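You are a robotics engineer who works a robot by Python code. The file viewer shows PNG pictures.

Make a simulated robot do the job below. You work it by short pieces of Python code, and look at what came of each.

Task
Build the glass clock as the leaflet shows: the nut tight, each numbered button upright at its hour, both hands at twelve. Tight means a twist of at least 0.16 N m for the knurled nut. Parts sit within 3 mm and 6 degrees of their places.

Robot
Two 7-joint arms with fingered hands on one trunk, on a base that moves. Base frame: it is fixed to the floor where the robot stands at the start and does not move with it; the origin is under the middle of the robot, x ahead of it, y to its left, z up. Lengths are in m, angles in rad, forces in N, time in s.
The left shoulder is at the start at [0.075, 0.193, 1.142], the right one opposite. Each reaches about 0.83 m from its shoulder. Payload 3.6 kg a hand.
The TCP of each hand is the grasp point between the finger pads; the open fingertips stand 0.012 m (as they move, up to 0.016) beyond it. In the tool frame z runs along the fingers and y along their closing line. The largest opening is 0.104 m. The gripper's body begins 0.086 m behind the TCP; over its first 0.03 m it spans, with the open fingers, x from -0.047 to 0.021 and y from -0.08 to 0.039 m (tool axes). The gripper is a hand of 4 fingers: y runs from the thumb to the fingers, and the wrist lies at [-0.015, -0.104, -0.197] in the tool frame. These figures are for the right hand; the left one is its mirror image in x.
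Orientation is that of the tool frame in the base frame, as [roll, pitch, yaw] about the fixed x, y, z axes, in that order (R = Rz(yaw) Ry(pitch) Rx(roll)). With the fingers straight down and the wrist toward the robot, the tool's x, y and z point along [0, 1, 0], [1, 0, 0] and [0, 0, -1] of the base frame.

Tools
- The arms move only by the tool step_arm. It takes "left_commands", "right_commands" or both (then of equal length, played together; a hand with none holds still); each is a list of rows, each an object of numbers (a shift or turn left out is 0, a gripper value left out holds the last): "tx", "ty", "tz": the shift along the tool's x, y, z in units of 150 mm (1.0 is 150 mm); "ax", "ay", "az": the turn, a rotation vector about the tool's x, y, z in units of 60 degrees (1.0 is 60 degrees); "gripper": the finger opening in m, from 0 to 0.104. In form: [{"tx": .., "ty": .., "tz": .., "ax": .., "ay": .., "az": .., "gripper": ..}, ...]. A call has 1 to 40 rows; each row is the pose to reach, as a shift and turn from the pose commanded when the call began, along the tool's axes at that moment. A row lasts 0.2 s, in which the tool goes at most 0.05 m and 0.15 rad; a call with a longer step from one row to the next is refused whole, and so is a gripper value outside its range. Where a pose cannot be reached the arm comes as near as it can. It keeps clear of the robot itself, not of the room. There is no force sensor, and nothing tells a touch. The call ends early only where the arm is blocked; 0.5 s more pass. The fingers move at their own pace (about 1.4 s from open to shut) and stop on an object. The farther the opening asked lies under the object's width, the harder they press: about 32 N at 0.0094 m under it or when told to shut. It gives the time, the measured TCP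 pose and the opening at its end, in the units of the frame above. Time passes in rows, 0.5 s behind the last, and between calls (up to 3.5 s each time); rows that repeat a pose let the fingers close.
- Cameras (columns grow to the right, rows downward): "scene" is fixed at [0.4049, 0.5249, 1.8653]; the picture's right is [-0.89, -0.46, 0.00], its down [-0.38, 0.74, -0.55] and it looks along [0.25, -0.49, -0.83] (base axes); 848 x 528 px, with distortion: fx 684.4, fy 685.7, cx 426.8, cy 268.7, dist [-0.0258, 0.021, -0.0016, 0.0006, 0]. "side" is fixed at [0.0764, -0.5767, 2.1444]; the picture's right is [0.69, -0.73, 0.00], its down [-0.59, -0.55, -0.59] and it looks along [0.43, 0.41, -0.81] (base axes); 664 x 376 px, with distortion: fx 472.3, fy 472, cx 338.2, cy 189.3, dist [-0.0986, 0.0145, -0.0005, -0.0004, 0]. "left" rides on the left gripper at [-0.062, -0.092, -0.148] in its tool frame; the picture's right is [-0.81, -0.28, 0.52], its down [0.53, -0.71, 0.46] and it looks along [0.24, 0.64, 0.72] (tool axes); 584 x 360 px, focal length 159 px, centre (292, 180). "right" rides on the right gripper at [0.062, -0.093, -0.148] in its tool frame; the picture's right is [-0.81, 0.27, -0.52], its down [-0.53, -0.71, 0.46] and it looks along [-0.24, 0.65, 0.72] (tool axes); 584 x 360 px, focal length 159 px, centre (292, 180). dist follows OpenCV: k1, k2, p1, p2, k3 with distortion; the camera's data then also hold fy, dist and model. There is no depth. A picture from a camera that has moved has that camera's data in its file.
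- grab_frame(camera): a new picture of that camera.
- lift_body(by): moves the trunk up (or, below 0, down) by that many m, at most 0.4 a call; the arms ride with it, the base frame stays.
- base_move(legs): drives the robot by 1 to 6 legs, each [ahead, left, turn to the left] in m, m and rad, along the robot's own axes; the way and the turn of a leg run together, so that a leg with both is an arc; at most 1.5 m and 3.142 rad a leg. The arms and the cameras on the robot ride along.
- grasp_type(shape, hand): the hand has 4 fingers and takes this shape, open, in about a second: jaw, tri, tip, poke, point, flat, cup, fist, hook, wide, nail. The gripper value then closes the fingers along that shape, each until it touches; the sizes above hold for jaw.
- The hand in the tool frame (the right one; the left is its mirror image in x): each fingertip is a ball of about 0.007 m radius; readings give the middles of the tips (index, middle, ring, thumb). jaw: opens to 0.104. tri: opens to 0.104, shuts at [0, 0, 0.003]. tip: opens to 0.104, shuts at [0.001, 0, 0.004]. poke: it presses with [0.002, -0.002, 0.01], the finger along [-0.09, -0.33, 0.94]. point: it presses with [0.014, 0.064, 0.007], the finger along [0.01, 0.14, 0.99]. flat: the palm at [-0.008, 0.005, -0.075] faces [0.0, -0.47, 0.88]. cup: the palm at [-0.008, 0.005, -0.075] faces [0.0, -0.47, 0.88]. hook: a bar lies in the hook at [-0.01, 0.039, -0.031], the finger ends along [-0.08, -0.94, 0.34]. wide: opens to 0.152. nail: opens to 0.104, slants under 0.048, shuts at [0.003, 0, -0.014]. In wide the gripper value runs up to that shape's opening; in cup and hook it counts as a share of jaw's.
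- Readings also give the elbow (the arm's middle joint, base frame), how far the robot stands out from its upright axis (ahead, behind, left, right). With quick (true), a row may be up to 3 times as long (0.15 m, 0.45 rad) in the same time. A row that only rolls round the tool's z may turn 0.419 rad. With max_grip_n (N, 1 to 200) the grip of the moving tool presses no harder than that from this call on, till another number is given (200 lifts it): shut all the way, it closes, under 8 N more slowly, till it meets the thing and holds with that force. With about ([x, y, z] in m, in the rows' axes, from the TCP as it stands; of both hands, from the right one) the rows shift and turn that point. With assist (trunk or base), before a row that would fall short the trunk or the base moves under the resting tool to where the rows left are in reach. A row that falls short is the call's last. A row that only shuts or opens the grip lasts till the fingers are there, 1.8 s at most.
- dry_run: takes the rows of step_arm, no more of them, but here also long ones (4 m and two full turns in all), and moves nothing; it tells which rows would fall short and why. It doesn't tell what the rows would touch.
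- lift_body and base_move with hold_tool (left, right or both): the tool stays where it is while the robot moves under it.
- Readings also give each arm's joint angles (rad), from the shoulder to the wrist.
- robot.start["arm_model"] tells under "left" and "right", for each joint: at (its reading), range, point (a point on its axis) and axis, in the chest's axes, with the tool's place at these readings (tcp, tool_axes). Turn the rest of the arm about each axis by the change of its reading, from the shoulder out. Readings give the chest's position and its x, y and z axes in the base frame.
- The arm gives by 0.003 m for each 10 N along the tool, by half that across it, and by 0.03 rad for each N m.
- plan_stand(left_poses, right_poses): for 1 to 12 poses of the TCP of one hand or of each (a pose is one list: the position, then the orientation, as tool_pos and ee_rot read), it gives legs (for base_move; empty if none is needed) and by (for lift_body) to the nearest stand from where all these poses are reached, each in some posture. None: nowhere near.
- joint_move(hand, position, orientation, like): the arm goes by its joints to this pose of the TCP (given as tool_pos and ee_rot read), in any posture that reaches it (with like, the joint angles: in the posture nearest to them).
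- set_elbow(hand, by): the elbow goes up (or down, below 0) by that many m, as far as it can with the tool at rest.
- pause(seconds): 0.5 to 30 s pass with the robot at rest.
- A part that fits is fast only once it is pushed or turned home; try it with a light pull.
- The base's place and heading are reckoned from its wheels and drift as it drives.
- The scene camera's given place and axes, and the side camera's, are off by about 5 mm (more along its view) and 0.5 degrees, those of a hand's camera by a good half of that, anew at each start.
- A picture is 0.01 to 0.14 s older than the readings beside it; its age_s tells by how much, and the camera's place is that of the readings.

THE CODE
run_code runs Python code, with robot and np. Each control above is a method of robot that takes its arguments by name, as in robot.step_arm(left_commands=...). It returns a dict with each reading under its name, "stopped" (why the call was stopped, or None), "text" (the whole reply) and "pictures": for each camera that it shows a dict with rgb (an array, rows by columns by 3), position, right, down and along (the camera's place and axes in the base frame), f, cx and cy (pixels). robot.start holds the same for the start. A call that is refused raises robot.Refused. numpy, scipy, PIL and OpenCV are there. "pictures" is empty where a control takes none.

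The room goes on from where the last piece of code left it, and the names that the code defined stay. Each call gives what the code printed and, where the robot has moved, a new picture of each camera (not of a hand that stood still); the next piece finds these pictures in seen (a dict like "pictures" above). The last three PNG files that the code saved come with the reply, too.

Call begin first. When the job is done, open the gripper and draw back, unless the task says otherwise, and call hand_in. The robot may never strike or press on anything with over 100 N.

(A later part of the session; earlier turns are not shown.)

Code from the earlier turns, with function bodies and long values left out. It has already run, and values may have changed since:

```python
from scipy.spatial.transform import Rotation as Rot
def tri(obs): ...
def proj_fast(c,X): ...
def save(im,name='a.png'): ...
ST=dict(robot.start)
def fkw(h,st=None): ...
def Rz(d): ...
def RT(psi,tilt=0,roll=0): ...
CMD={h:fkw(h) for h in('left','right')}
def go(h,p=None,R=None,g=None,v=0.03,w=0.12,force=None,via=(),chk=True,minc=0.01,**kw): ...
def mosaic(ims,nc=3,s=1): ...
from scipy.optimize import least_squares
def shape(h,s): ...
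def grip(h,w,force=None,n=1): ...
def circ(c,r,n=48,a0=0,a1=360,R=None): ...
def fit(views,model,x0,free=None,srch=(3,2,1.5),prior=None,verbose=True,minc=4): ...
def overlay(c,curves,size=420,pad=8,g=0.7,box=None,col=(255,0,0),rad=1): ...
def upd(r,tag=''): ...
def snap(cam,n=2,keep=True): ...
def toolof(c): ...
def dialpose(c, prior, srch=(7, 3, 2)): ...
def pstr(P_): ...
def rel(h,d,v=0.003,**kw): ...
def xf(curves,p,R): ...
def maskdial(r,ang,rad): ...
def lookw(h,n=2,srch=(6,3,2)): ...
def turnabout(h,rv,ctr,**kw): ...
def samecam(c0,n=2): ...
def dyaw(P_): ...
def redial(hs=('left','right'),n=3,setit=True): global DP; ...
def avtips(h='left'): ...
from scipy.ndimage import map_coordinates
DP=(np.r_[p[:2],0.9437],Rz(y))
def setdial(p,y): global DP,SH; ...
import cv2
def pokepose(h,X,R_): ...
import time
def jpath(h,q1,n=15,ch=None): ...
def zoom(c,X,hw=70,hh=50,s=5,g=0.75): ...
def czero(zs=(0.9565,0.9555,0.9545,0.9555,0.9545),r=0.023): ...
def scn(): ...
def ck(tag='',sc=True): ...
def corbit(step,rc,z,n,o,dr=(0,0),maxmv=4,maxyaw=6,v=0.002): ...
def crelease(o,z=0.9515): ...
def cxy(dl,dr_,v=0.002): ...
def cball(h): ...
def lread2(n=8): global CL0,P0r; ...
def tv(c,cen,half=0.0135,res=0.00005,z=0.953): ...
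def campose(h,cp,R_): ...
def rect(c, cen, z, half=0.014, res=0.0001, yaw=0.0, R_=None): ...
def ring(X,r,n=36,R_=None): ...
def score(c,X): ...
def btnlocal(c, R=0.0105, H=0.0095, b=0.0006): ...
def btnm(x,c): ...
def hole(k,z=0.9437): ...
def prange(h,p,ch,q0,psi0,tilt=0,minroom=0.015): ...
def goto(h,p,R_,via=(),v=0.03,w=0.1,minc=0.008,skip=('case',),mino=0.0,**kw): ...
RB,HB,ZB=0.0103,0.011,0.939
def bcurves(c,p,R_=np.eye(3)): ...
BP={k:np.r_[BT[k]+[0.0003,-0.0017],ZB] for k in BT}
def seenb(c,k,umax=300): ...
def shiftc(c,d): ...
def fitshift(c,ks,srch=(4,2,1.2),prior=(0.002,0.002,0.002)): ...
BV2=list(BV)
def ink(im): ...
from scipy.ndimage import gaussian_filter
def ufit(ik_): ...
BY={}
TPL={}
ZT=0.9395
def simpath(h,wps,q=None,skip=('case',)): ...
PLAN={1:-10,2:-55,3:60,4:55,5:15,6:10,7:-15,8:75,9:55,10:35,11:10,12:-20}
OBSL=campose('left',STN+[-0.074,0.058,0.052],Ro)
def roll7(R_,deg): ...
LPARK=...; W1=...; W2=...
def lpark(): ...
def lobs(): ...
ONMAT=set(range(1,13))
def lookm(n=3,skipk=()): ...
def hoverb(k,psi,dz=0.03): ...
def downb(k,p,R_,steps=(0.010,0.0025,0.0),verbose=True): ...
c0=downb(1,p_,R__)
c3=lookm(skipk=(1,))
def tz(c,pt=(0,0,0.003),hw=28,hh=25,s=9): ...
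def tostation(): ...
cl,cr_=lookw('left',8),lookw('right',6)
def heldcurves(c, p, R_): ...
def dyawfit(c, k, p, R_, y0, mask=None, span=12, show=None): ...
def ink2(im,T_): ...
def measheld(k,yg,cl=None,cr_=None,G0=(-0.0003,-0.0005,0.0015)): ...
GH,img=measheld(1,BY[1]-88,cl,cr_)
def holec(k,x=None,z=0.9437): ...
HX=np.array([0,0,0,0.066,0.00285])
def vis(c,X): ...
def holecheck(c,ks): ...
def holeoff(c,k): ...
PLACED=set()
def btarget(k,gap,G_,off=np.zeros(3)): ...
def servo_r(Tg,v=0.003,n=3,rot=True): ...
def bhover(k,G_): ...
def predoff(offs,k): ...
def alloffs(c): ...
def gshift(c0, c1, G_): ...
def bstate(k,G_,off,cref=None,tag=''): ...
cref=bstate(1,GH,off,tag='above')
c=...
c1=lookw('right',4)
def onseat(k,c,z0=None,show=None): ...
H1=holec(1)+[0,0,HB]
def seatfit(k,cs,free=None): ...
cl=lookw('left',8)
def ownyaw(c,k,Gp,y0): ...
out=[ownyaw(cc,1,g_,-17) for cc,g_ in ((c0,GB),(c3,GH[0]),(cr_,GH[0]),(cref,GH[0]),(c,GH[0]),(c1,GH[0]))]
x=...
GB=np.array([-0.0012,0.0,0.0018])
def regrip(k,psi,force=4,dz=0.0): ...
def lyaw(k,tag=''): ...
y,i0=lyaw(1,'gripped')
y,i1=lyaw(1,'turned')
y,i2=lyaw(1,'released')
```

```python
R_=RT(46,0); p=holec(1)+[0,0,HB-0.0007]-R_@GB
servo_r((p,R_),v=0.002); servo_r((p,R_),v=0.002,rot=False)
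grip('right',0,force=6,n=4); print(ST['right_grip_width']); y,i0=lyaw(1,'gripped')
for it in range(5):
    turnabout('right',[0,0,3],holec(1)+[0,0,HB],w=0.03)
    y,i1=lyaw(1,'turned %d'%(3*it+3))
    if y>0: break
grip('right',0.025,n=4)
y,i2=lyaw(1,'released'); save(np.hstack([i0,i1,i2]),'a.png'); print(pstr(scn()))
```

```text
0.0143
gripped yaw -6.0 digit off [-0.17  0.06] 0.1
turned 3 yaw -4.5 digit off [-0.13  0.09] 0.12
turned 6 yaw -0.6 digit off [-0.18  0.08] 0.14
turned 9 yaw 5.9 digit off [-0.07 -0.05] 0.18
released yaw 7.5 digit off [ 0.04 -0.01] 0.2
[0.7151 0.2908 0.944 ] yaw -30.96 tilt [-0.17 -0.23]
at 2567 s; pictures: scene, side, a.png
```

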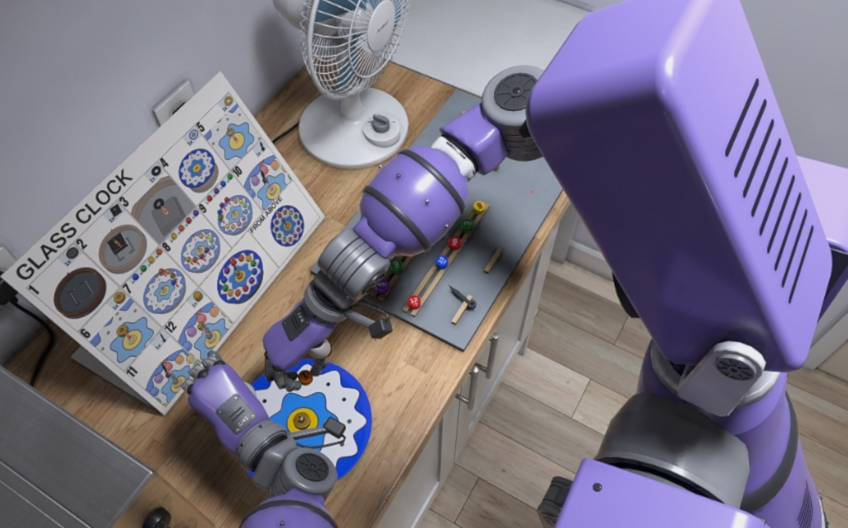

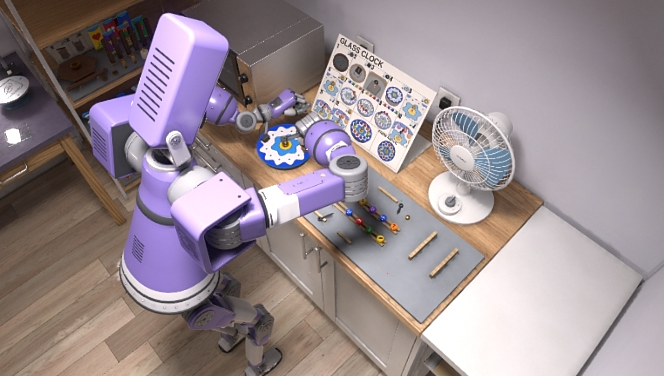

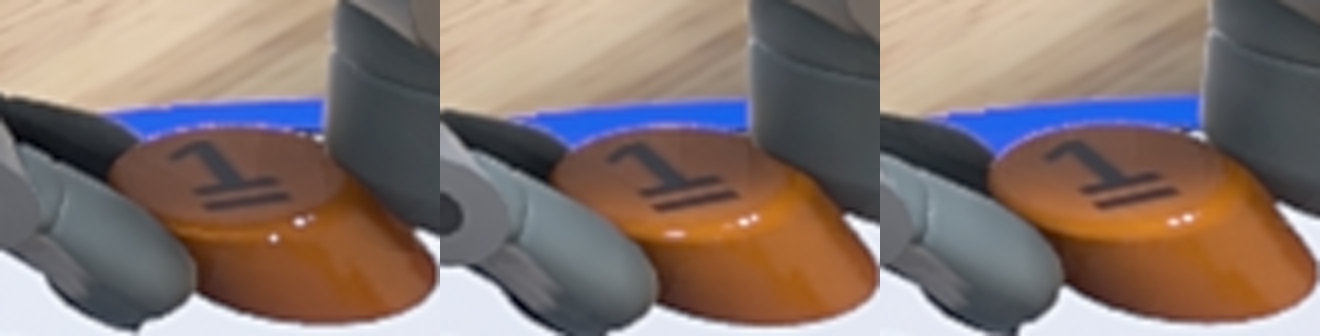

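```python
print(ST['right_grip_width']); upd(robot.pause(seconds=1)); print(ST['right_grip_width']); y,i0=lyaw(1,'now')
def trim(k,yfun,tol=1.2,nmax=10,gain=0.6,aim=0.0):
    y,im=yfun(k,'held'); y-=aim
    for it in range(nmax):
        if abs(y)<tol: break
        turnabout('right',[0,0,float(np.clip(-gain*y,-2.5,2.5))],holec(k)+[0,0,HB],w=0.02)
        y,im=yfun(k,' step'); y-=aim
    return y,im
grip('right',0,force=5,n=4); print(ST['right_grip_width'])
y,i1=trim(1,lyaw,aim=-0.7)
grip('right',0.025,n=6); print(ST['right_grip_width'])
y,i2=lyaw(1,'released'); save(np.hstack([i0,i1,i2]),'a.png')
```

```text
0.0237
0.0266
now yaw 6.1 digit off [ 0.25 -0.15] 0.16
0.0116
held yaw 7.3 digit off [ 0.02 -0.07] 0.17
 step yaw 5.5 digit off [ 0.02 -0.06] 0.14
 step yaw 2.9 digit off [-0.06  0.02] 0.12
 step yaw 2.0 digit off [0.   0.19] 0.33
 step yaw 1.9 digit off [-0.07  0.27] 0.34
 step yaw 2.0 digit off [0.01 0.19] 0.34
 step yaw 1.0 digit off [0.14 0.11] 0.35
 step yaw 0.0 digit off [0.05 0.2 ] 0.36
0.0261
released yaw -1.3 digit off [-0.17  0.36] 0.06
at 2577 s; pictures: scene, right, side, a.png
```

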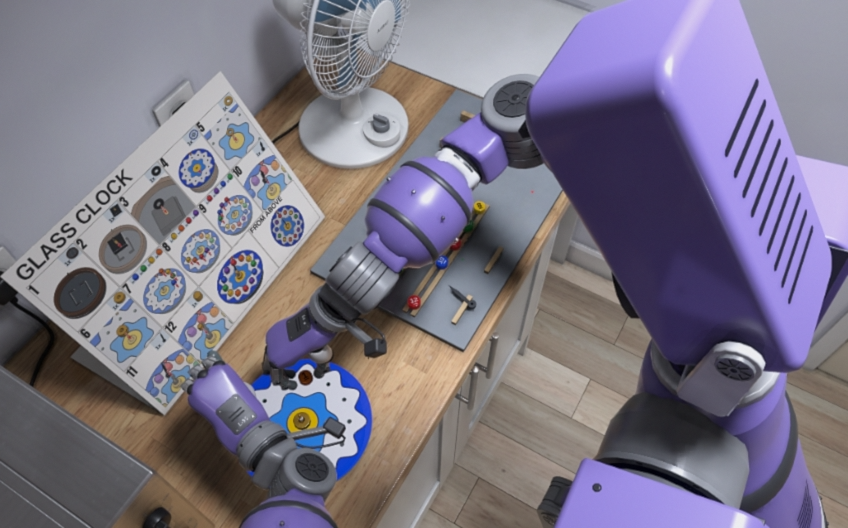

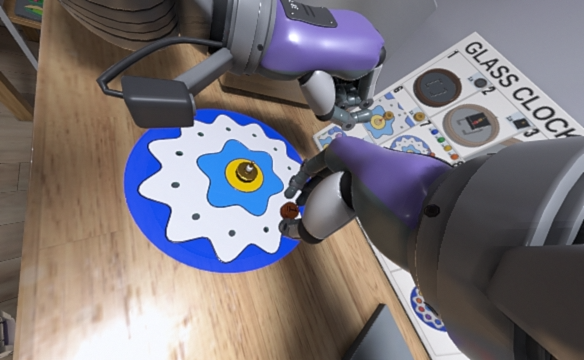

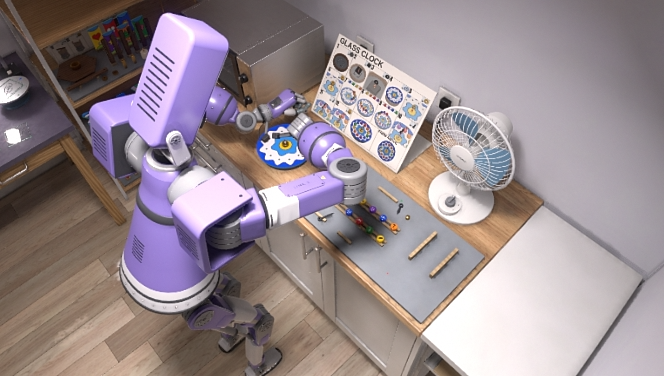

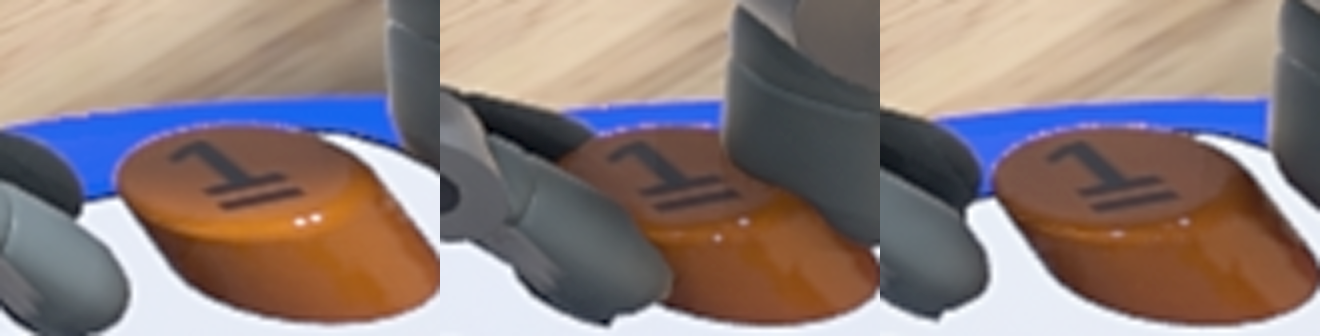

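```python
rel('right',[0,0,0.025],0.006); shape('right','poke'); upd(robot.pause(seconds=0.6))
cl=lookw('left',8); x0,y0,_=seatfit(1,[cl]); CLa=cl
def press(X,psi,depth=0.0045,tilt=18,log=None,above=0.02):
    R_=RT(psi,tilt); P0_=pokepose('right',X+[0,0,0.007],R_)
    goto('right',P0_[0]+[0,0,above],R_,v=0.012)
    servo_r((P0_[0]+[0,0,0.008],R_),v=0.004,rot=False); servo_r((P0_[0]+[0,0,0.002],R_),v=0.002,rot=False)
    c=lookw('right',2); T0=toolof(c); C0=CMD['right'][0].copy(); f0=fkw('right')[0]
    e=P0_[0]-T0[0]; rel('right',e+[0,0,-depth],0.0012)
    c=lookw('right',2); T1=toolof(c)
    lag=(CMD['right'][0]-C0)-(T1[0]-T0[0]); lagj=(CMD['right'][0]-C0)-(fkw('right')[0]-f0)
    B=T1[0]+T1[1]@avtips('right')[0]
    print('press: ball over top',np.round((B-X)*1e3,1),'lag',np.round(lag*1e3,1),np.round(lagj*1e3,1))
    if log is not None: log.append(snap('left',3))
    rel('right',[0,0,depth+0.003],0.002); rel('right',[0,0,above],0.008)
lg=[]; press(holec(1)+[0,0,HB],50,log=lg)
cl=lookw('left',8); x1,y1,img=seatfit(1,[cl])
save(np.hstack([zoom(CLa,H1,55,42,4),zoom(lg[0],H1,55,42,4),zoom(cl,H1,55,42,4)]),'a.png')
```

```text
seat 1 [-0.43  0.23 -0.19] tilt [0.3 0.5] yaw 0.8 digit [-0.03 -0.34] 0.16
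press: ball over top [0.3 0.9 7.6] lag [ 0.1 -0.3 -5. ] [-0.4 -0.7 -5.9]
seat 1 [-0.32  0.23 -0.26] tilt [0.3 0.5] yaw 3.2 digit [ 0.01 -0.57] 0.25
at 2588 s; pictures: scene, right, side, a.png
```

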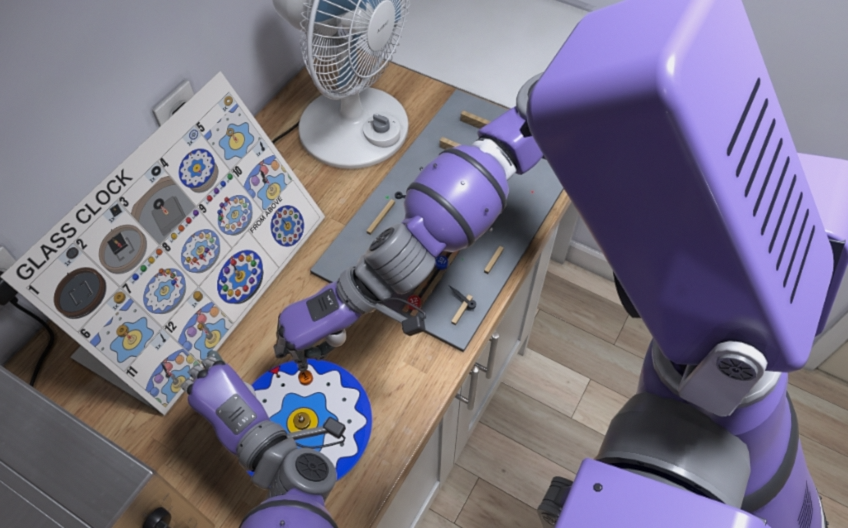

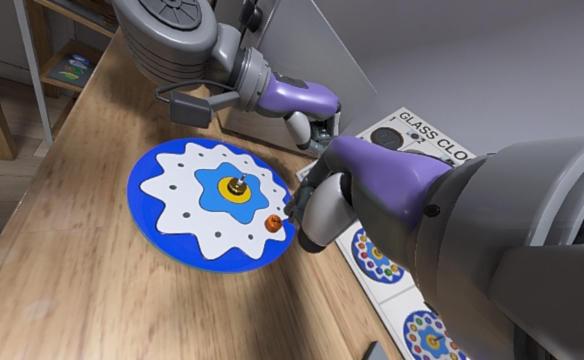

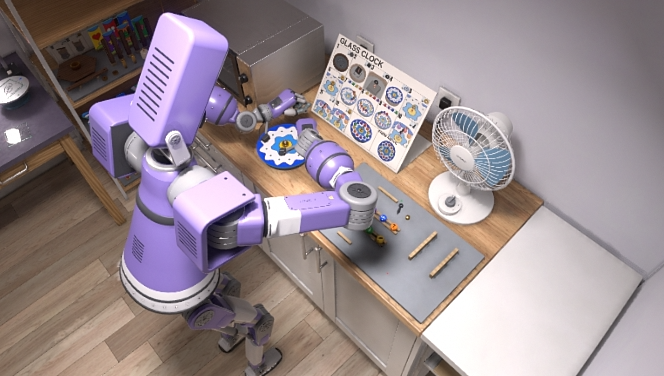

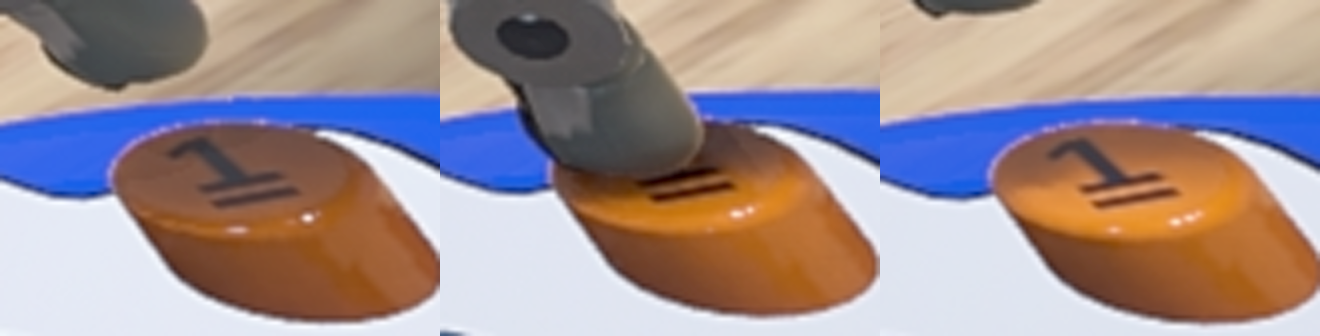

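```python
_g=(np.arange(140)-69.5)*0.2; _U,_V=np.meshgrid(_g,_g); _rr=np.hypot(_U,_V)
TP2={k:cv2.resize(np.float32(np.clip(TPL[k],0,1)),(140,140),interpolation=cv2.INTER_AREA)*(_rr<8.0) for k in TPL}
def chan(im,k): return im[...,{1:0,7:0,2:0,8:0,3:0,9:0,4:0,10:0,5:1,11:1,6:1,12:1}[k]]*(-1 if k in(1,7,2,8) else 1)
def nconv(a,w,s): return gaussian_filter(a*w,s)/np.maximum(gaussian_filter(w,s),1e-6)
def dyawfit(c,k,p,R_,y0,mask=None,span=12,show=None):
    y=y0; d=np.zeros(2); m0=_rr<8.2
    X0=p+np.array([[0,0,0],[1e-3,0,0],[0,1e-3,0]]); uv=proj_fast(c,X0); J=(uv[1:]-uv[0]).T   # px per mm
    sb=0.55/np.sqrt(abs(np.linalg.det(J)))/0.2
    for it in range(4):
        Ry_=R_@Rz(y); pc=p+Ry_@np.array([-d[1],-d[0],0])*1e-3
        im=rect(c,pc,pc[2],R_=Ry_,res=0.0002); I=np.float64(chan(im,k)); T_=gaussian_filter(TP2[k],sb)
        m=(m0 if mask is None else m0&mask(pc,Ry_,_U,_V)); mf=m*1.
        if it<2:
            s1=3 if it==0 else 2
            A=nconv(I,mf,s1)-nconv(I,mf,12); B=gaussian_filter(T_,s1); A/=np.sqrt(nconv(A*A,mf,20))+1e-6; Bn=B-nconv(B,m0*1.,12); B=Bn/np.sqrt(nconv(Bn*Bn,m0*1.,20))
        else:
            wb=mf*(gaussian_filter(T_,2)<0.1); bg=nconv(I,wb,8); amp=nconv((I-bg)*T_,mf,12)/np.maximum(nconv(T_*T_,mf,12),1e-4)
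            amp=np.maximum(amp,0.3*np.median(amp[m])); A=nconv((I-bg)/amp,mf,1.5)*3; B=gaussian_filter(T_,1.5)*3
        sub=m&((np.arange(140)%2==0)[:,None])&((np.arange(140)%2==0)[None,:])
        def f(x):
            a=np.radians(x[2]); u=(_U[sub]-x[0])*np.cos(a)-(_V[sub]-x[1])*np.sin(a); v=(_U[sub]-x[0])*np.sin(a)+(_V[sub]-x[1])*np.cos(a)
            return x[3]*map_coordinates(B,[v*5+69.5,u*5+69.5],order=1,mode='nearest')+x[4]-A[sub]
        rs=[least_squares(f,[0,0,a,1,0],loss='soft_l1',f_scale=0.4,x_scale=[1,1,5,1,1]) for a in ((-span,0,span) if it==0 else (0,))]
        r_=min(rs,key=lambda r:r.cost); x=r_.x; y+=x[2]; d=d+x[:2]
    if show is not None:
        im=rect(c,pc,pc[2],R_=Ry_); o_=np.clip(im*(150/np.median(im[100:180,60:220].max(2))),0,255).astype(np.uint8); e_=cv2.Canny((TPL[k]>0.5).astype(np.uint8)*255,50,150)>0; o_[e_]=(0,255,255); show.append(o_)
    return y,d,float(np.sqrt(np.mean(r_.fun**2))/3)
t0=time.time(); ims=[]
for cc in (CLa,cl): print(dyawfit(cc,1,H1+[0,0,0.0002],Rz(dyaw(DP)),0,show=ims))
print(time.time()-t0)
# test on the rail pictures: all views of all buttons
for k in range(1,13): print(k,[round(dyawfit(c,k,np.r_[BP[k][:2],ZT],np.eye(3),BY[k]+3)[0]-BY[k],1) for c in BV2 if seenb(c,k)])
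save(np.hstack(ims),'a.png')
```

```text
(np.float64(-0.30249390951617594), array([-0.0768,  0.2351]), 0.04857025079736013)
(np.float64(-0.4060973964486843), array([-0.1608,  0.2832]), 0.05345260408084712)
0.893756628036499
1 [np.float64(-0.1)]
2 [np.float64(-0.6), np.float64(1.1), np.float64(0.8), np.float64(-0.2), np.float64(0.1), np.float64(-0.0)]
3 [np.float64(0.2)]
4 [np.float64(-0.3), np.float64(0.0), np.float64(-0.3), np.float64(0.1)]
5 [np.float64(0.6), np.float64(-0.8), np.float64(-1.6), np.float64(-1.1), np.float64(-0.3), np.float64(-0.0)]
6 [np.float64(0.2)]
7 [np.float64(-0.4), np.float64(0.1)]
8 []
9 [np.float64(0.4), np.float64(2.2), np.float64(-0.0), np.float64(1.7), np.float64(0.1)]
10 [np.float64(-0.0), np.float64(-0.1)]
11 [np.float64(-0.5), np.float64(-0.3), np.float64(1.1), np.float64(-0.2), np.float64(0.0)]
12 [np.float64(0.0), np.float64(0.1)]
at 2588 s; pictures: a.png
```

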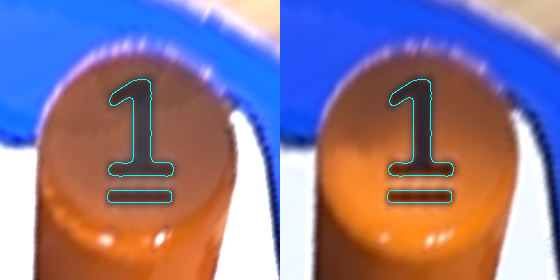

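```python
regrip(1,50,force=5,dz=-0.0012)
y,i0=lyaw(1,'gripped'); c0_=lookw('right',2); z0=toolof(c0_)[0][2]
ims=[i0]
for dz in (0.0012,0.0012,0.0012):
    rel('right',[0,0,dz],0.001); y,im=lyaw(1,'pull %.1f w %.4f'%((toolof(lookw('right',2))[0][2]-z0)*1e3,ST['right_grip_width'])); ims.append(im)
save(mosaic(ims,2),'a.png')
```

```text
w 0.0133
gripped yaw -0.3 digit off [-0.14  0.33] 0.05
pull -0.0 w 0.0132 yaw -0.4 digit off [-0.12  0.33] 0.05
pull 0.0 w 0.0132 yaw -0.4 digit off [-0.17  0.3 ] 0.05
pull 0.5 w 0.0133 yaw -0.5 digit off [-0.11  0.31] 0.05
at 2599 s; pictures: scene, right, side, a.png
```

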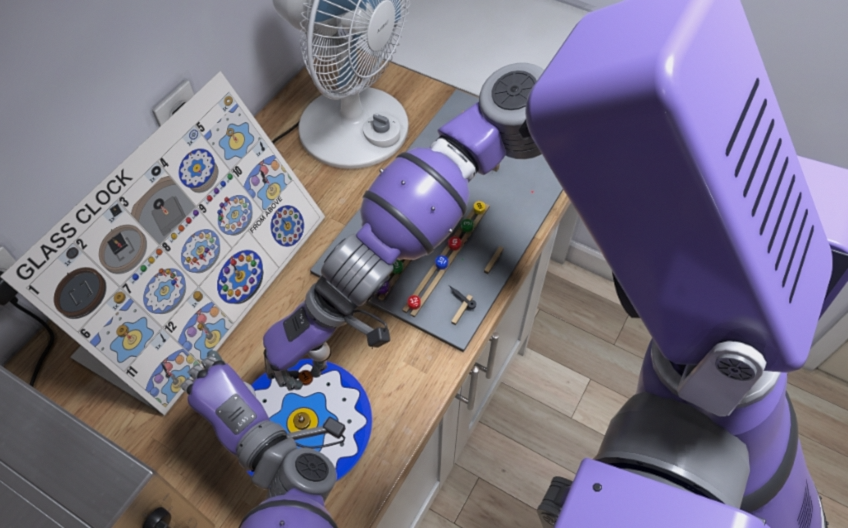

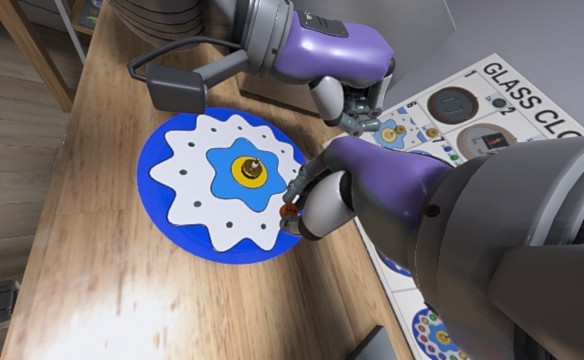

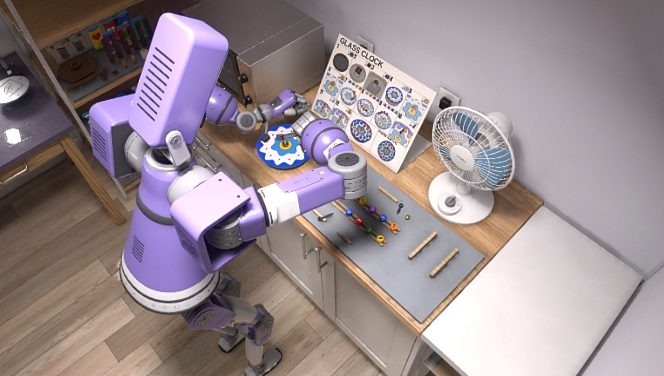

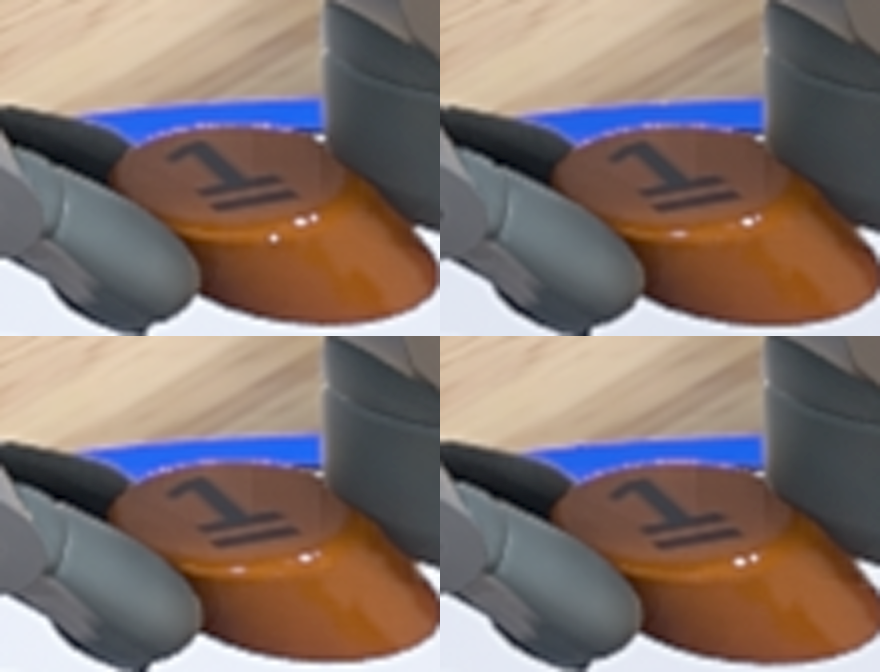

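```python
ims=[]
for dz in (0.001,0.001):
    rel('right',[0,0,dz],0.001); y,im=lyaw(1,'pull %.1f w %.4f'%((toolof(lookw('right',2))[0][2]-z0)*1e3,ST['right_grip_width'])); ims.append(im)
    cc=snap('left',3); print(pstr(dialpose(samecam(cl),DP)))
grip('right',0.025,n=6); y,im=lyaw(1,'released'); ims.append(im)
rel('right',[0,0,0.035],0.006)
save(np.hstack(ims),'a.png')
```

```text
pull 1.9 w 0.0132 yaw -0.4 digit off [-0.34 -0.1 ] 0.06
[0.715  0.2905 0.9449] yaw -30.70 tilt [0.44 0.27]
pull 2.1 w 0.0132 yaw -0.4 digit off [-0.4  -0.11] 0.06
[0.715  0.2904 0.9451] yaw -30.65 tilt [0.37 0.35]
released yaw -0.5 digit off [-0.1   0.35] 0.05
at 2604 s; pictures: scene, right, side, a.png
```

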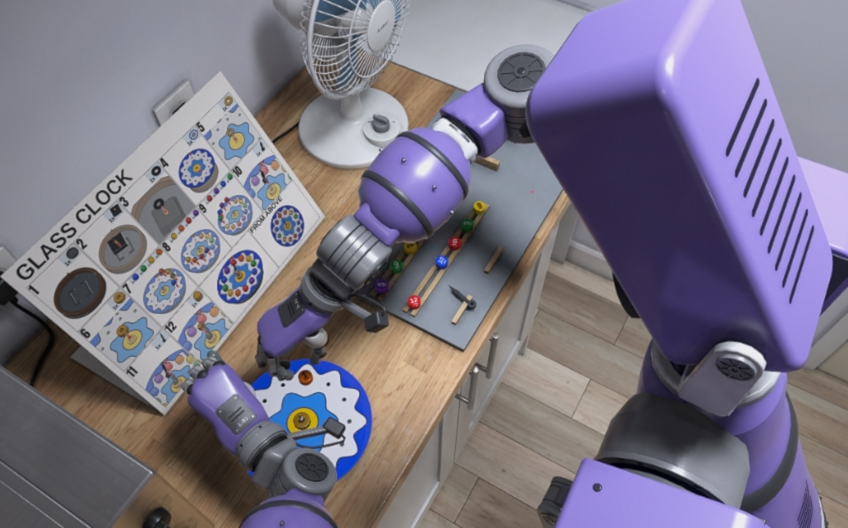

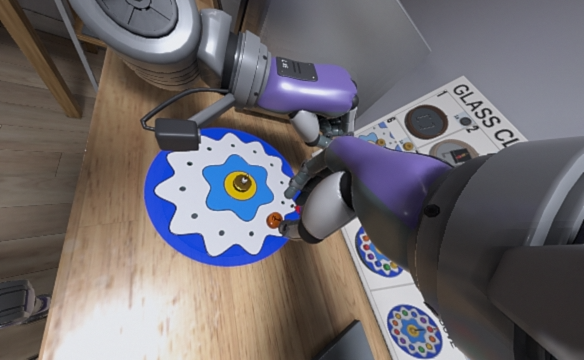

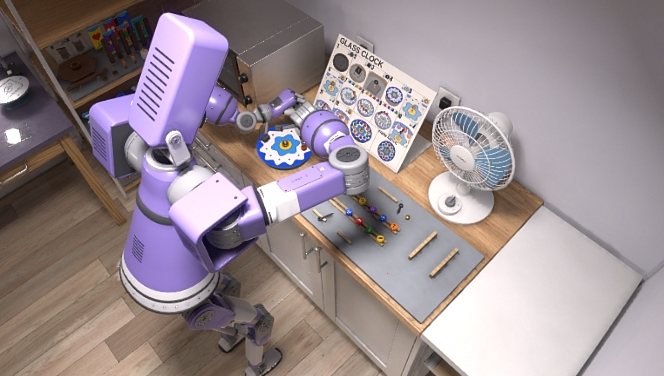

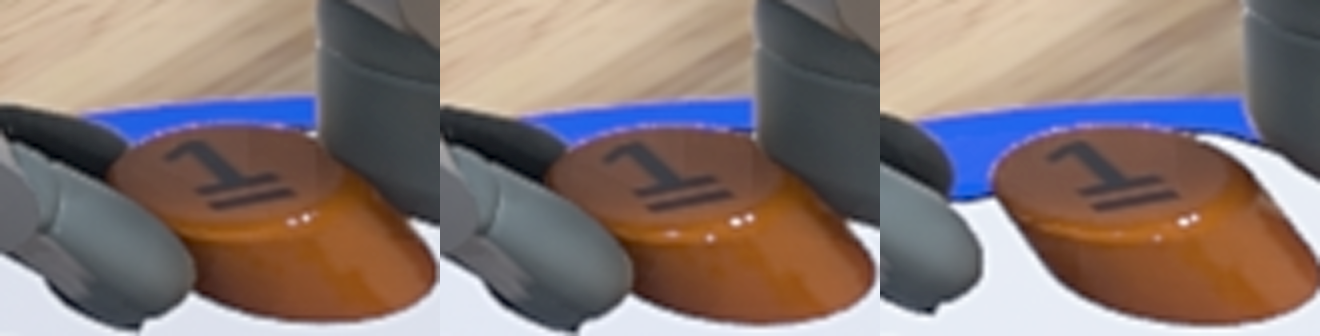

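```python
goto('left',*LPARK,via=[OBSL,W1,W2],skip=())
GB=np.array([-0.0008,-0.0002,0.001]); BIAS=1.5
def pickb(k,psi=None):
    psi=PLAN[k]+BY[k]-dyaw(DP)+3 if psi is None else psi
    if CMD['right'][0][2]<0.995: rel('right',[0,0,0.998-CMD['right'][0][2]],0.01)
    if ST['right_shape']!='tri': shape('right','tri')
    grip('right',0.027)
    p,R_=hoverb(k,psi); c0=downb(k,p,R_,verbose=False)
    grip('right',0.0,force=5,n=4); w0=ST['right_grip_width']; c1=lookm(skipk=(k,))
    assert 0.011<w0<0.017,('width',w0)
    rel('right',[0,0,0.012],0.004); c2=lookm(skipk=(k,)); sh=gshift(c1,c2,(GB,None)); print('picked',k,'psi',round(psi,1),'w',w0,ST['right_grip_width'],sh)
    save(np.hstack([tz(c0),tz(c1),tz(c2)]),'a.png')
    assert np.linalg.norm(sh[0])<0.8 and sh[1]>0.7
    ONMAT.discard(k); return BY[k]-psi
def station(k,yg):
    tostation(); print('dial',redial(setit=False),pstr(DP))
    G_,img=measheld(k,yg+3,G0=(-0.001,-0.0003,0.0018)); save(img,'b.png'); return G_
yg=pickb(2); GH=station(2,yg)
```

```text
 at [-0.8  0.5  0.4]
picked 2 psi 46.3 w 0.0118 0.0118 (array([0.09, 0.09]), np.float64(0.99))
left True [0.7151 0.2909 0.9436] yaw -31.24 tilt [0.19 0.22]
right True [0.7147 0.291  0.9434] yaw -31.14 tilt [ 0.06 -0.08]
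dial (array([0.7149, 0.291 , 0.9435]), np.float64(-31.18971653000176)) [0.7146 0.2906 0.9437] yaw -30.65 tilt [ 0. -0.]
held 2 in tool [-1.8 -0.8  0.8] tilt [-0.   3.3] yaw 19.2 expected 24.3 digit off [-3.67  3.9 ] res 2.808
at 2624 s; pictures: scene, right, left, side, a.png, b.png
```

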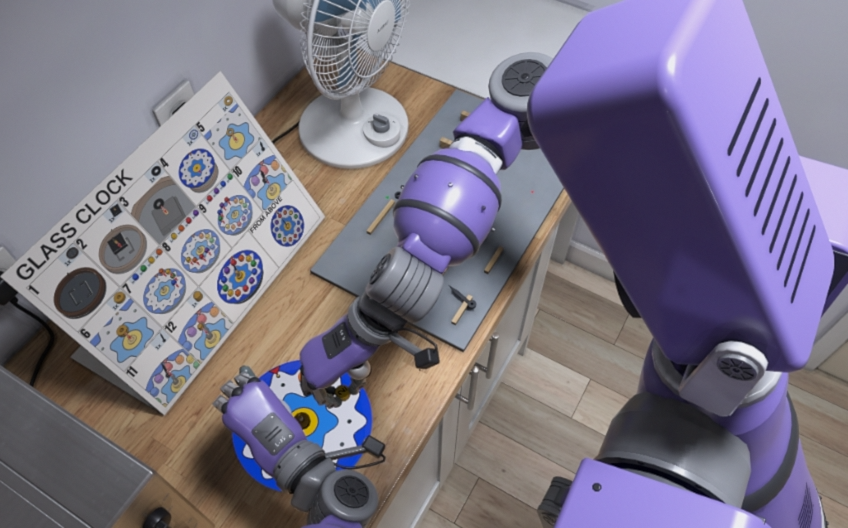

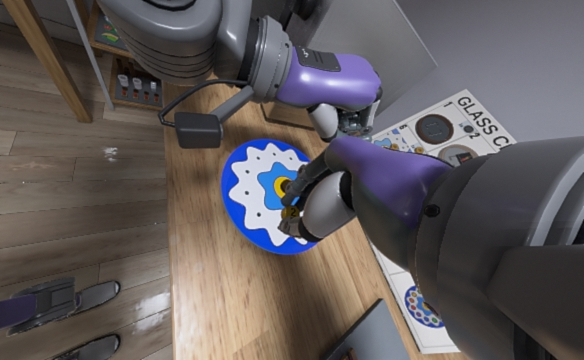

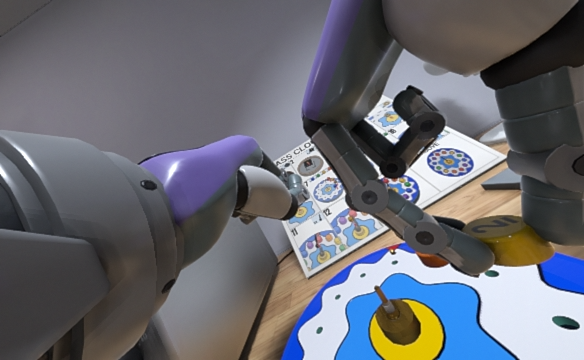

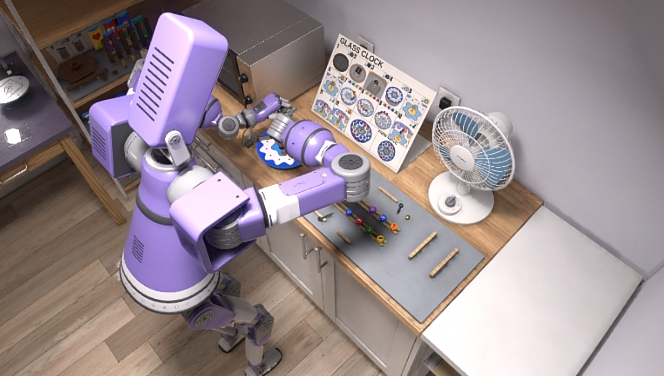

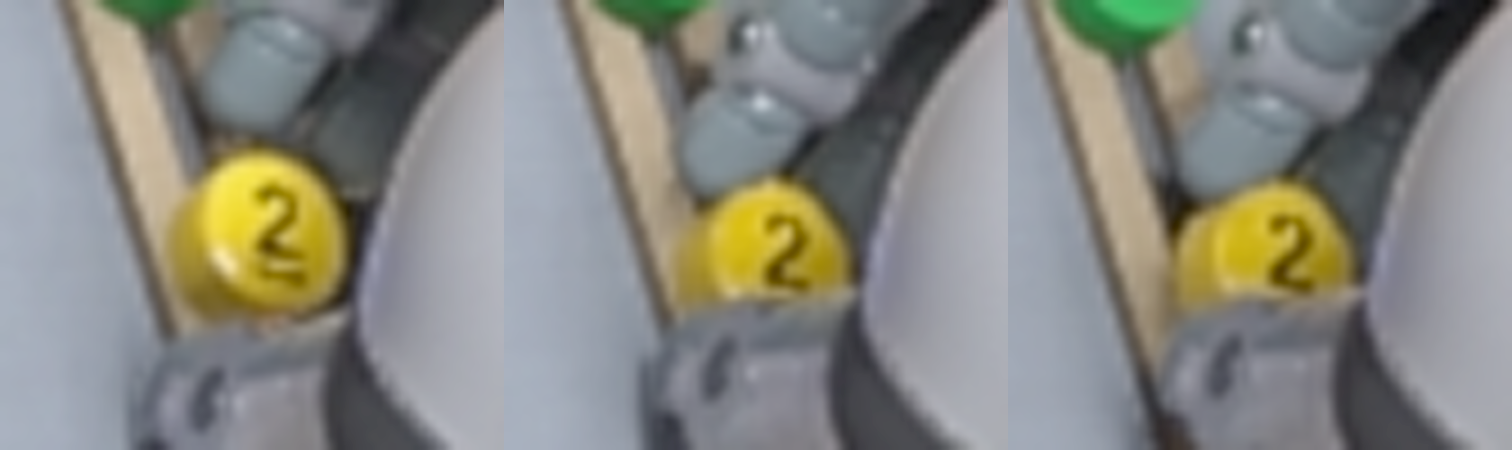

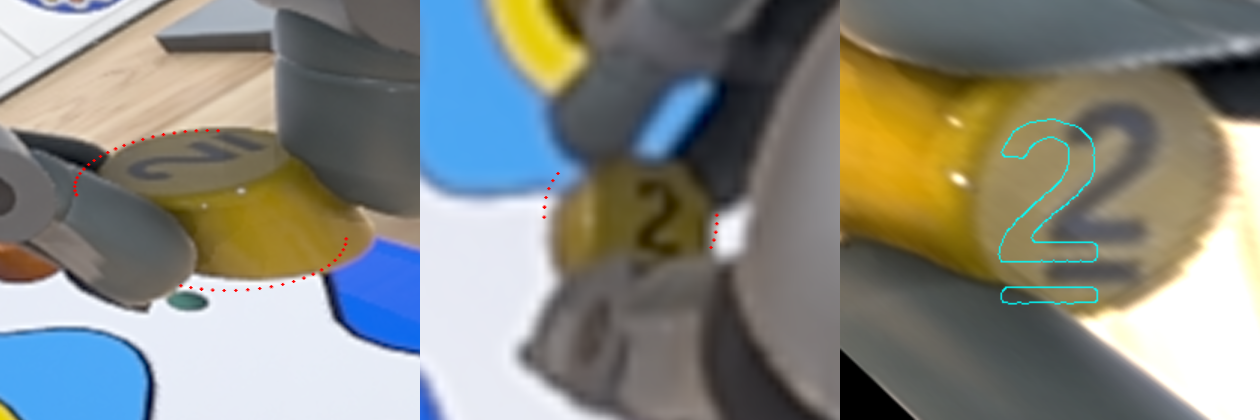

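```python
setdial(np.array([0.7149,0.291,0.9437]),-31.19); HX[:3]=0
def edgescore(c,curves):
    s=0;n=0
    im=np.float32(c['rgbf'])
    for X,T in curves:
        uv=proj_fast(c,X); t=proj_fast(c,X+1e-4*T)-uv; t/=np.linalg.norm(t,axis=1)[:,None]; nr=np.c_[t[:,1],-t[:,0]]
        sm=lambda P_: np.stack([map_coordinates(im[...,i],[P_[:,1],P_[:,0]],order=1) for i in range(3)],1)
        s+=np.minimum(np.linalg.norm(sm(uv+nr)-sm(uv-nr),axis=1),40).sum(); n+=len(X)
    return s/n
def heldcurves(c,p,R_):
    b=0.0006; top=np.array([0,0,-b*0.5]); bot=np.array([0,0,-HB+b*0.5]); r=RB-b*0.3
    if c['name']=='left': cv=[circ(top,r,22,-120,-5),circ(bot,r,22,70,178)]
    else: cv=[circ(top,r,5,-100,-72),circ(bot,r,6,72,112)]
    return xf(cv,p,R_)
def measheld(k,yg,cl=None,cr_=None,G0=(-0.0012,-0.0003,0.0018)):
    cl=cl or lookw('left',8); cr_=cr_ or lookw('right',6); T_=toolof(cr_)
    R0=np.c_[T_[1][:,1],T_[1][:,0],-T_[1][:,2]]; p0=T_[0]+T_[1]@np.array(G0)
    def pose(x): return p0+R0@x[:3],R0@Rot.from_rotvec([x[3],x[4],0]).as_matrix()
    # coarse search on the edge strength in the left picture
    cand=[(edgescore(cl,heldcurves(cl,*pose(x))),x) for x in (np.array([a*1e-3,0,z*1e-3,0,np.radians(t)]) for a in np.arange(-4,2.1,0.5) for z in np.arange(-1.5,1.6,0.375) for t in (-6,-3,0,3,6,9,12))]
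    cand.sort(key=lambda t:-t[0]); res_=[]
    for s0,x0 in cand[:1]+cand[3:12:4]:
        r_=fit([cl,cr_],lambda x,c:heldcurves(c,*pose(x0+x)),np.zeros(5),srch=(3,2,1.5),prior=np.array([0.002,0.001,0.001,0.03,0.1]),verbose=False)
        x=x0+np.array(r_[0] if isinstance(r_,tuple) else r_); res_.append((edgescore(cl,heldcurves(cl,*pose(x))),x))
    s,x=max(res_,key=lambda t:t[0]); p,R_=pose(x); ims=[]
    y,d,res=dyawfit(cl,k,p+R_[:,2]*0.0004,R_,yg,show=ims)
    Rb=R_@Rz(y); Gp=T_[1].T@(p-T_[0]); GR=T_[1].T@Rb
    print('held',k,'in tool',np.round(Gp*1e3,1),'tilt',np.round(np.degrees(x[3:]),1),'edge',round(s,1),'yaw',round(y,1),'expected',round(yg,1),'digit off',np.round(d,2),'res',round(res,3))
    img=np.hstack([overlay(cl,heldcurves(cl,p,R_),size=420,pad=25),overlay(cr_,heldcurves(cr_,p,R_),size=420,pad=14),cv2.resize(ims[0],(420,420))])
    measheld.ok=res<0.12 and np.linalg.norm(d)<0.8
    return (Gp,GR),img
t0=time.time(); GH,img=measheld(2,yg); save(img,'b.png'); print(time.time()-t0,avtips('right'))
```

```text
held 2 in tool [-4.1 -3.2  2.4] tilt [ 1.8 -0.2] edge 38.6 yaw 19.1 expected 21.3 digit off [0.16 0.13] res 0.069
10.714224576950073 [[ 0.0099  0.0076  0.0037]
 [-0.0088  0.0111  0.0039]
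 [-0.0256 -0.0053 -0.0648]
 [ 0.0007 -0.0184  0.003 ]]
at 2624 s; pictures: b.png
```

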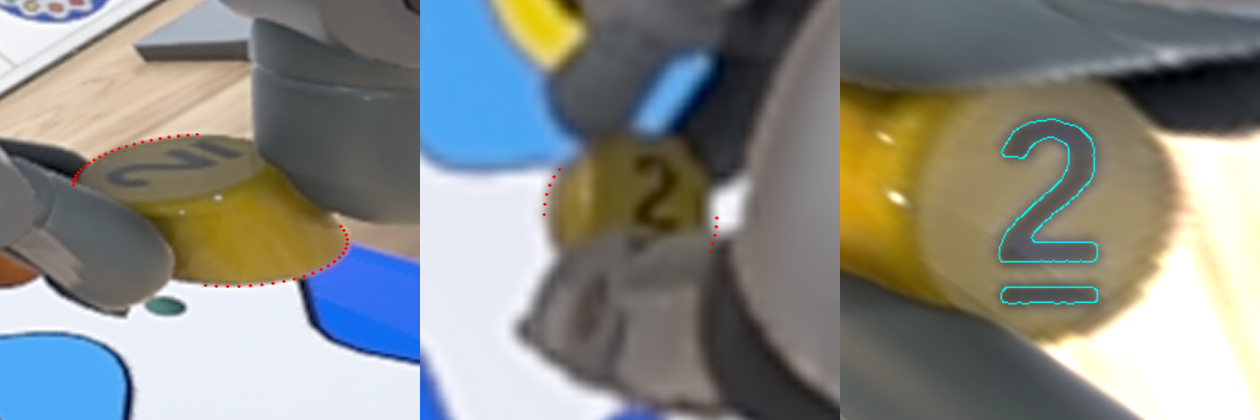

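```python
def refineheld(k,G_,cl=None,cr_=None):
    cl=cl or lookw('left',8); cr_=cr_ or lookw('right',8); T_=toolof(cr_)
    p=T_[0]+T_[1]@G_[0]; Rb=T_[1]@G_[1]; hd=T_[1][:,1]; pt=p+Rb[:,2]*0.0004
    def mk(pc,Ry_,U,V): return ((Ry_[:,0]@hd)*(-V)+(-Ry_[:,1]@hd)*U)>-3.0
    ims=[]; yl,dl,rl=dyawfit(cl,k,pt,Rb,0,show=ims); yr,dr_,rr_=dyawfit(cr_,k,pt,Rb,0,mask=mk,span=5,show=ims)
    Xl=pt+Rb@np.array([-dl[1],-dl[0],0])*1e-3; Xr=pt+Rb@np.array([-dr_[1],-dr_[0],0])*1e-3
    X,e=tri([(cl,proj_fast(cl,Xl[None])[0]),(cr_,proj_fast(cr_,Xr[None])[0])])
    dG=T_[1].T@(X-pt); print(' refine: left',round(yl,1),np.round(dl,2),'own',round(yr,1),np.round(dr_,2),round(rr_,2),'-> dG',np.round(dG*1e3,2),'miss px',np.round([np.linalg.norm(a) for a in e],2))
    return dG,np.hstack(ims)
dG,im=refineheld(2,GH); save(im,'a.png')
```

```text
refine: left -0.0 [0.15 0.11] own 0.4 [0.02 0.07] 0.08 -> dG [-0.02 -0.08 -0.07] miss px [0.1 0. ]
at 2624 s; pictures: a.png
```

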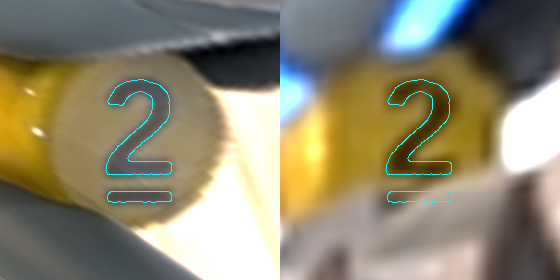

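```python
def btarget(k,gap,G_,off=np.zeros(3),bias=None):
    Rb=Rz(dyaw(DP)+(BIAS if bias is None else bias)); R_=Rb@G_[1].T
    return holec(k)+off+[0,0,HB+gap]-R_@G_[0],R_
def openw(): 
    tp=avtips('right'); return float(np.clip(2*(max(-tp[3][1]-0.0075,tp[0][1]-0.007,tp[1][1]-0.007)+0.0028),0.022,0.032))
def fingerroom(k,G_,w):
    Tg=btarget(k,0.0,G_); out=[]
    for j in PLACED:
        for nm_,t,r in (('index',(0.0083,w/2+0.007,0),0.0075),('middle',(-0.0088,w/2+0.007,0),0.0075),('thumb',(0,-w/2-0.0075,0),0.0105),('idx2',(0.0083,w/2+0.015,0),0.006),('mid2',(-0.0088,w/2+0.015,0),0.006)):
            out.append((round((np.linalg.norm((Tg[0]+Tg[1]@np.array(t)-holec(j))[:2])-RB-r)*1e3,1),nm_,j))
    return min(out) if out else (99,)
def servo_g(Tg,v=0.002,gain=0.7):
    c=lookw('right',3); T_=toolof(c); e=Tg[0]-T_[0]; e[:2]*=gain
    go('right',CMD['right'][0]+e,CMD['right'][1],v=v,chk=False)
def placeb(k,G_,rel_gap=0.0015):
    w=openw(); fr=fingerroom(k,G_,w); print('open to',round(w,4),'finger room',fr); assert fr[0]>-0.5
    c,offs=bhover(k,G_); off=predoff(offs,k); print('off',np.round(off*1e3,2))
    servo_r(btarget(k,0.009,G_,off),v=0.004)
    for it in range(4):
        servo_g(btarget(k,0.0068,G_,off)); c=lookw('right',3); T_=toolof(c); e=(T_[0]-btarget(k,0.0068,G_,off)[0])
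        if np.linalg.norm(e[:2])<0.0003: break
    cref=bstate(k,G_,off,tag='above'); T_=toolof(cref); e=T_[0]-btarget(k,0.003,G_,off)[0]
    rel('right',[0,0,-e[2]],0.001); c=bstate(k,G_,off,cref,'in'); sh=gshift(cref,c,G_)
    assert np.linalg.norm(sh[0])<0.6
    e=toolof(c)[0]-btarget(k,rel_gap,G_,off)[0]
    rel('right',[-0.5*e[0],-0.5*e[1],-e[2]],0.001); c=bstate(k,G_,off,cref,'in'); sh=gshift(cref,c,G_)
    assert np.linalg.norm(sh[0])<0.8
    grip('right',w,n=7); c1=lookw('right',6); PLACED.add(k); maskdial(0.066,-30*k,0.016)
    T_=toolof(c1); hd=T_[1][:,1]; mk=lambda pc,Ry_,U,V: ((Ry_[:,0]@hd)*(-V)+(-Ry_[:,1]@hd)*U)>-6.0
    y,d,res=dyawfit(c1,k,holec(k)+off+[0,0,HB+0.0003],Rz(dyaw(DP)),0,mask=mk); print('released: yaw',round(y,1),np.round(d,2),round(res,2))
    save(np.hstack([tz(cref),tz(c),tz(c1)]),'a.png')
    return y
y=placeb(2,GH)
```

```text
open to 0.0274 finger room (np.float64(1.9), 'index', 1)
psi -48.8
{2: None, 3: [0.08, 0.05], 4: [-0.06, 0.08], 5: [-0.12, 0.15], 6: [-0.09, 0.17], 7: [-0.03, 0.14], 8: [-0.01, 0.13], 9: [0.01, 0.07], 10: [0.08, 0.07], 11: [0.15, 0.09], 12: [0.26, 0.13]}
off [0.05 0.11 0.  ]
above peg xy err [-0.01 -0.27] gap 6.7 yaw err 1.9 w 0.0109 
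in peg xy err [ 0.67 -1.06] gap 4.0 yaw err 1.9 w 0.0109 (array([-0.04, -0.  ]), np.float64(0.99))
in peg xy err [ 0.92 -0.87] gap 2.8 yaw err 1.9 w 0.0112 (array([0.19, 0.02]), np.float64(0.98))
released: yaw 2.1 [ 0.3  -0.31] 0.13
at 2638 s; pictures: scene, right, left, side, a.png
```

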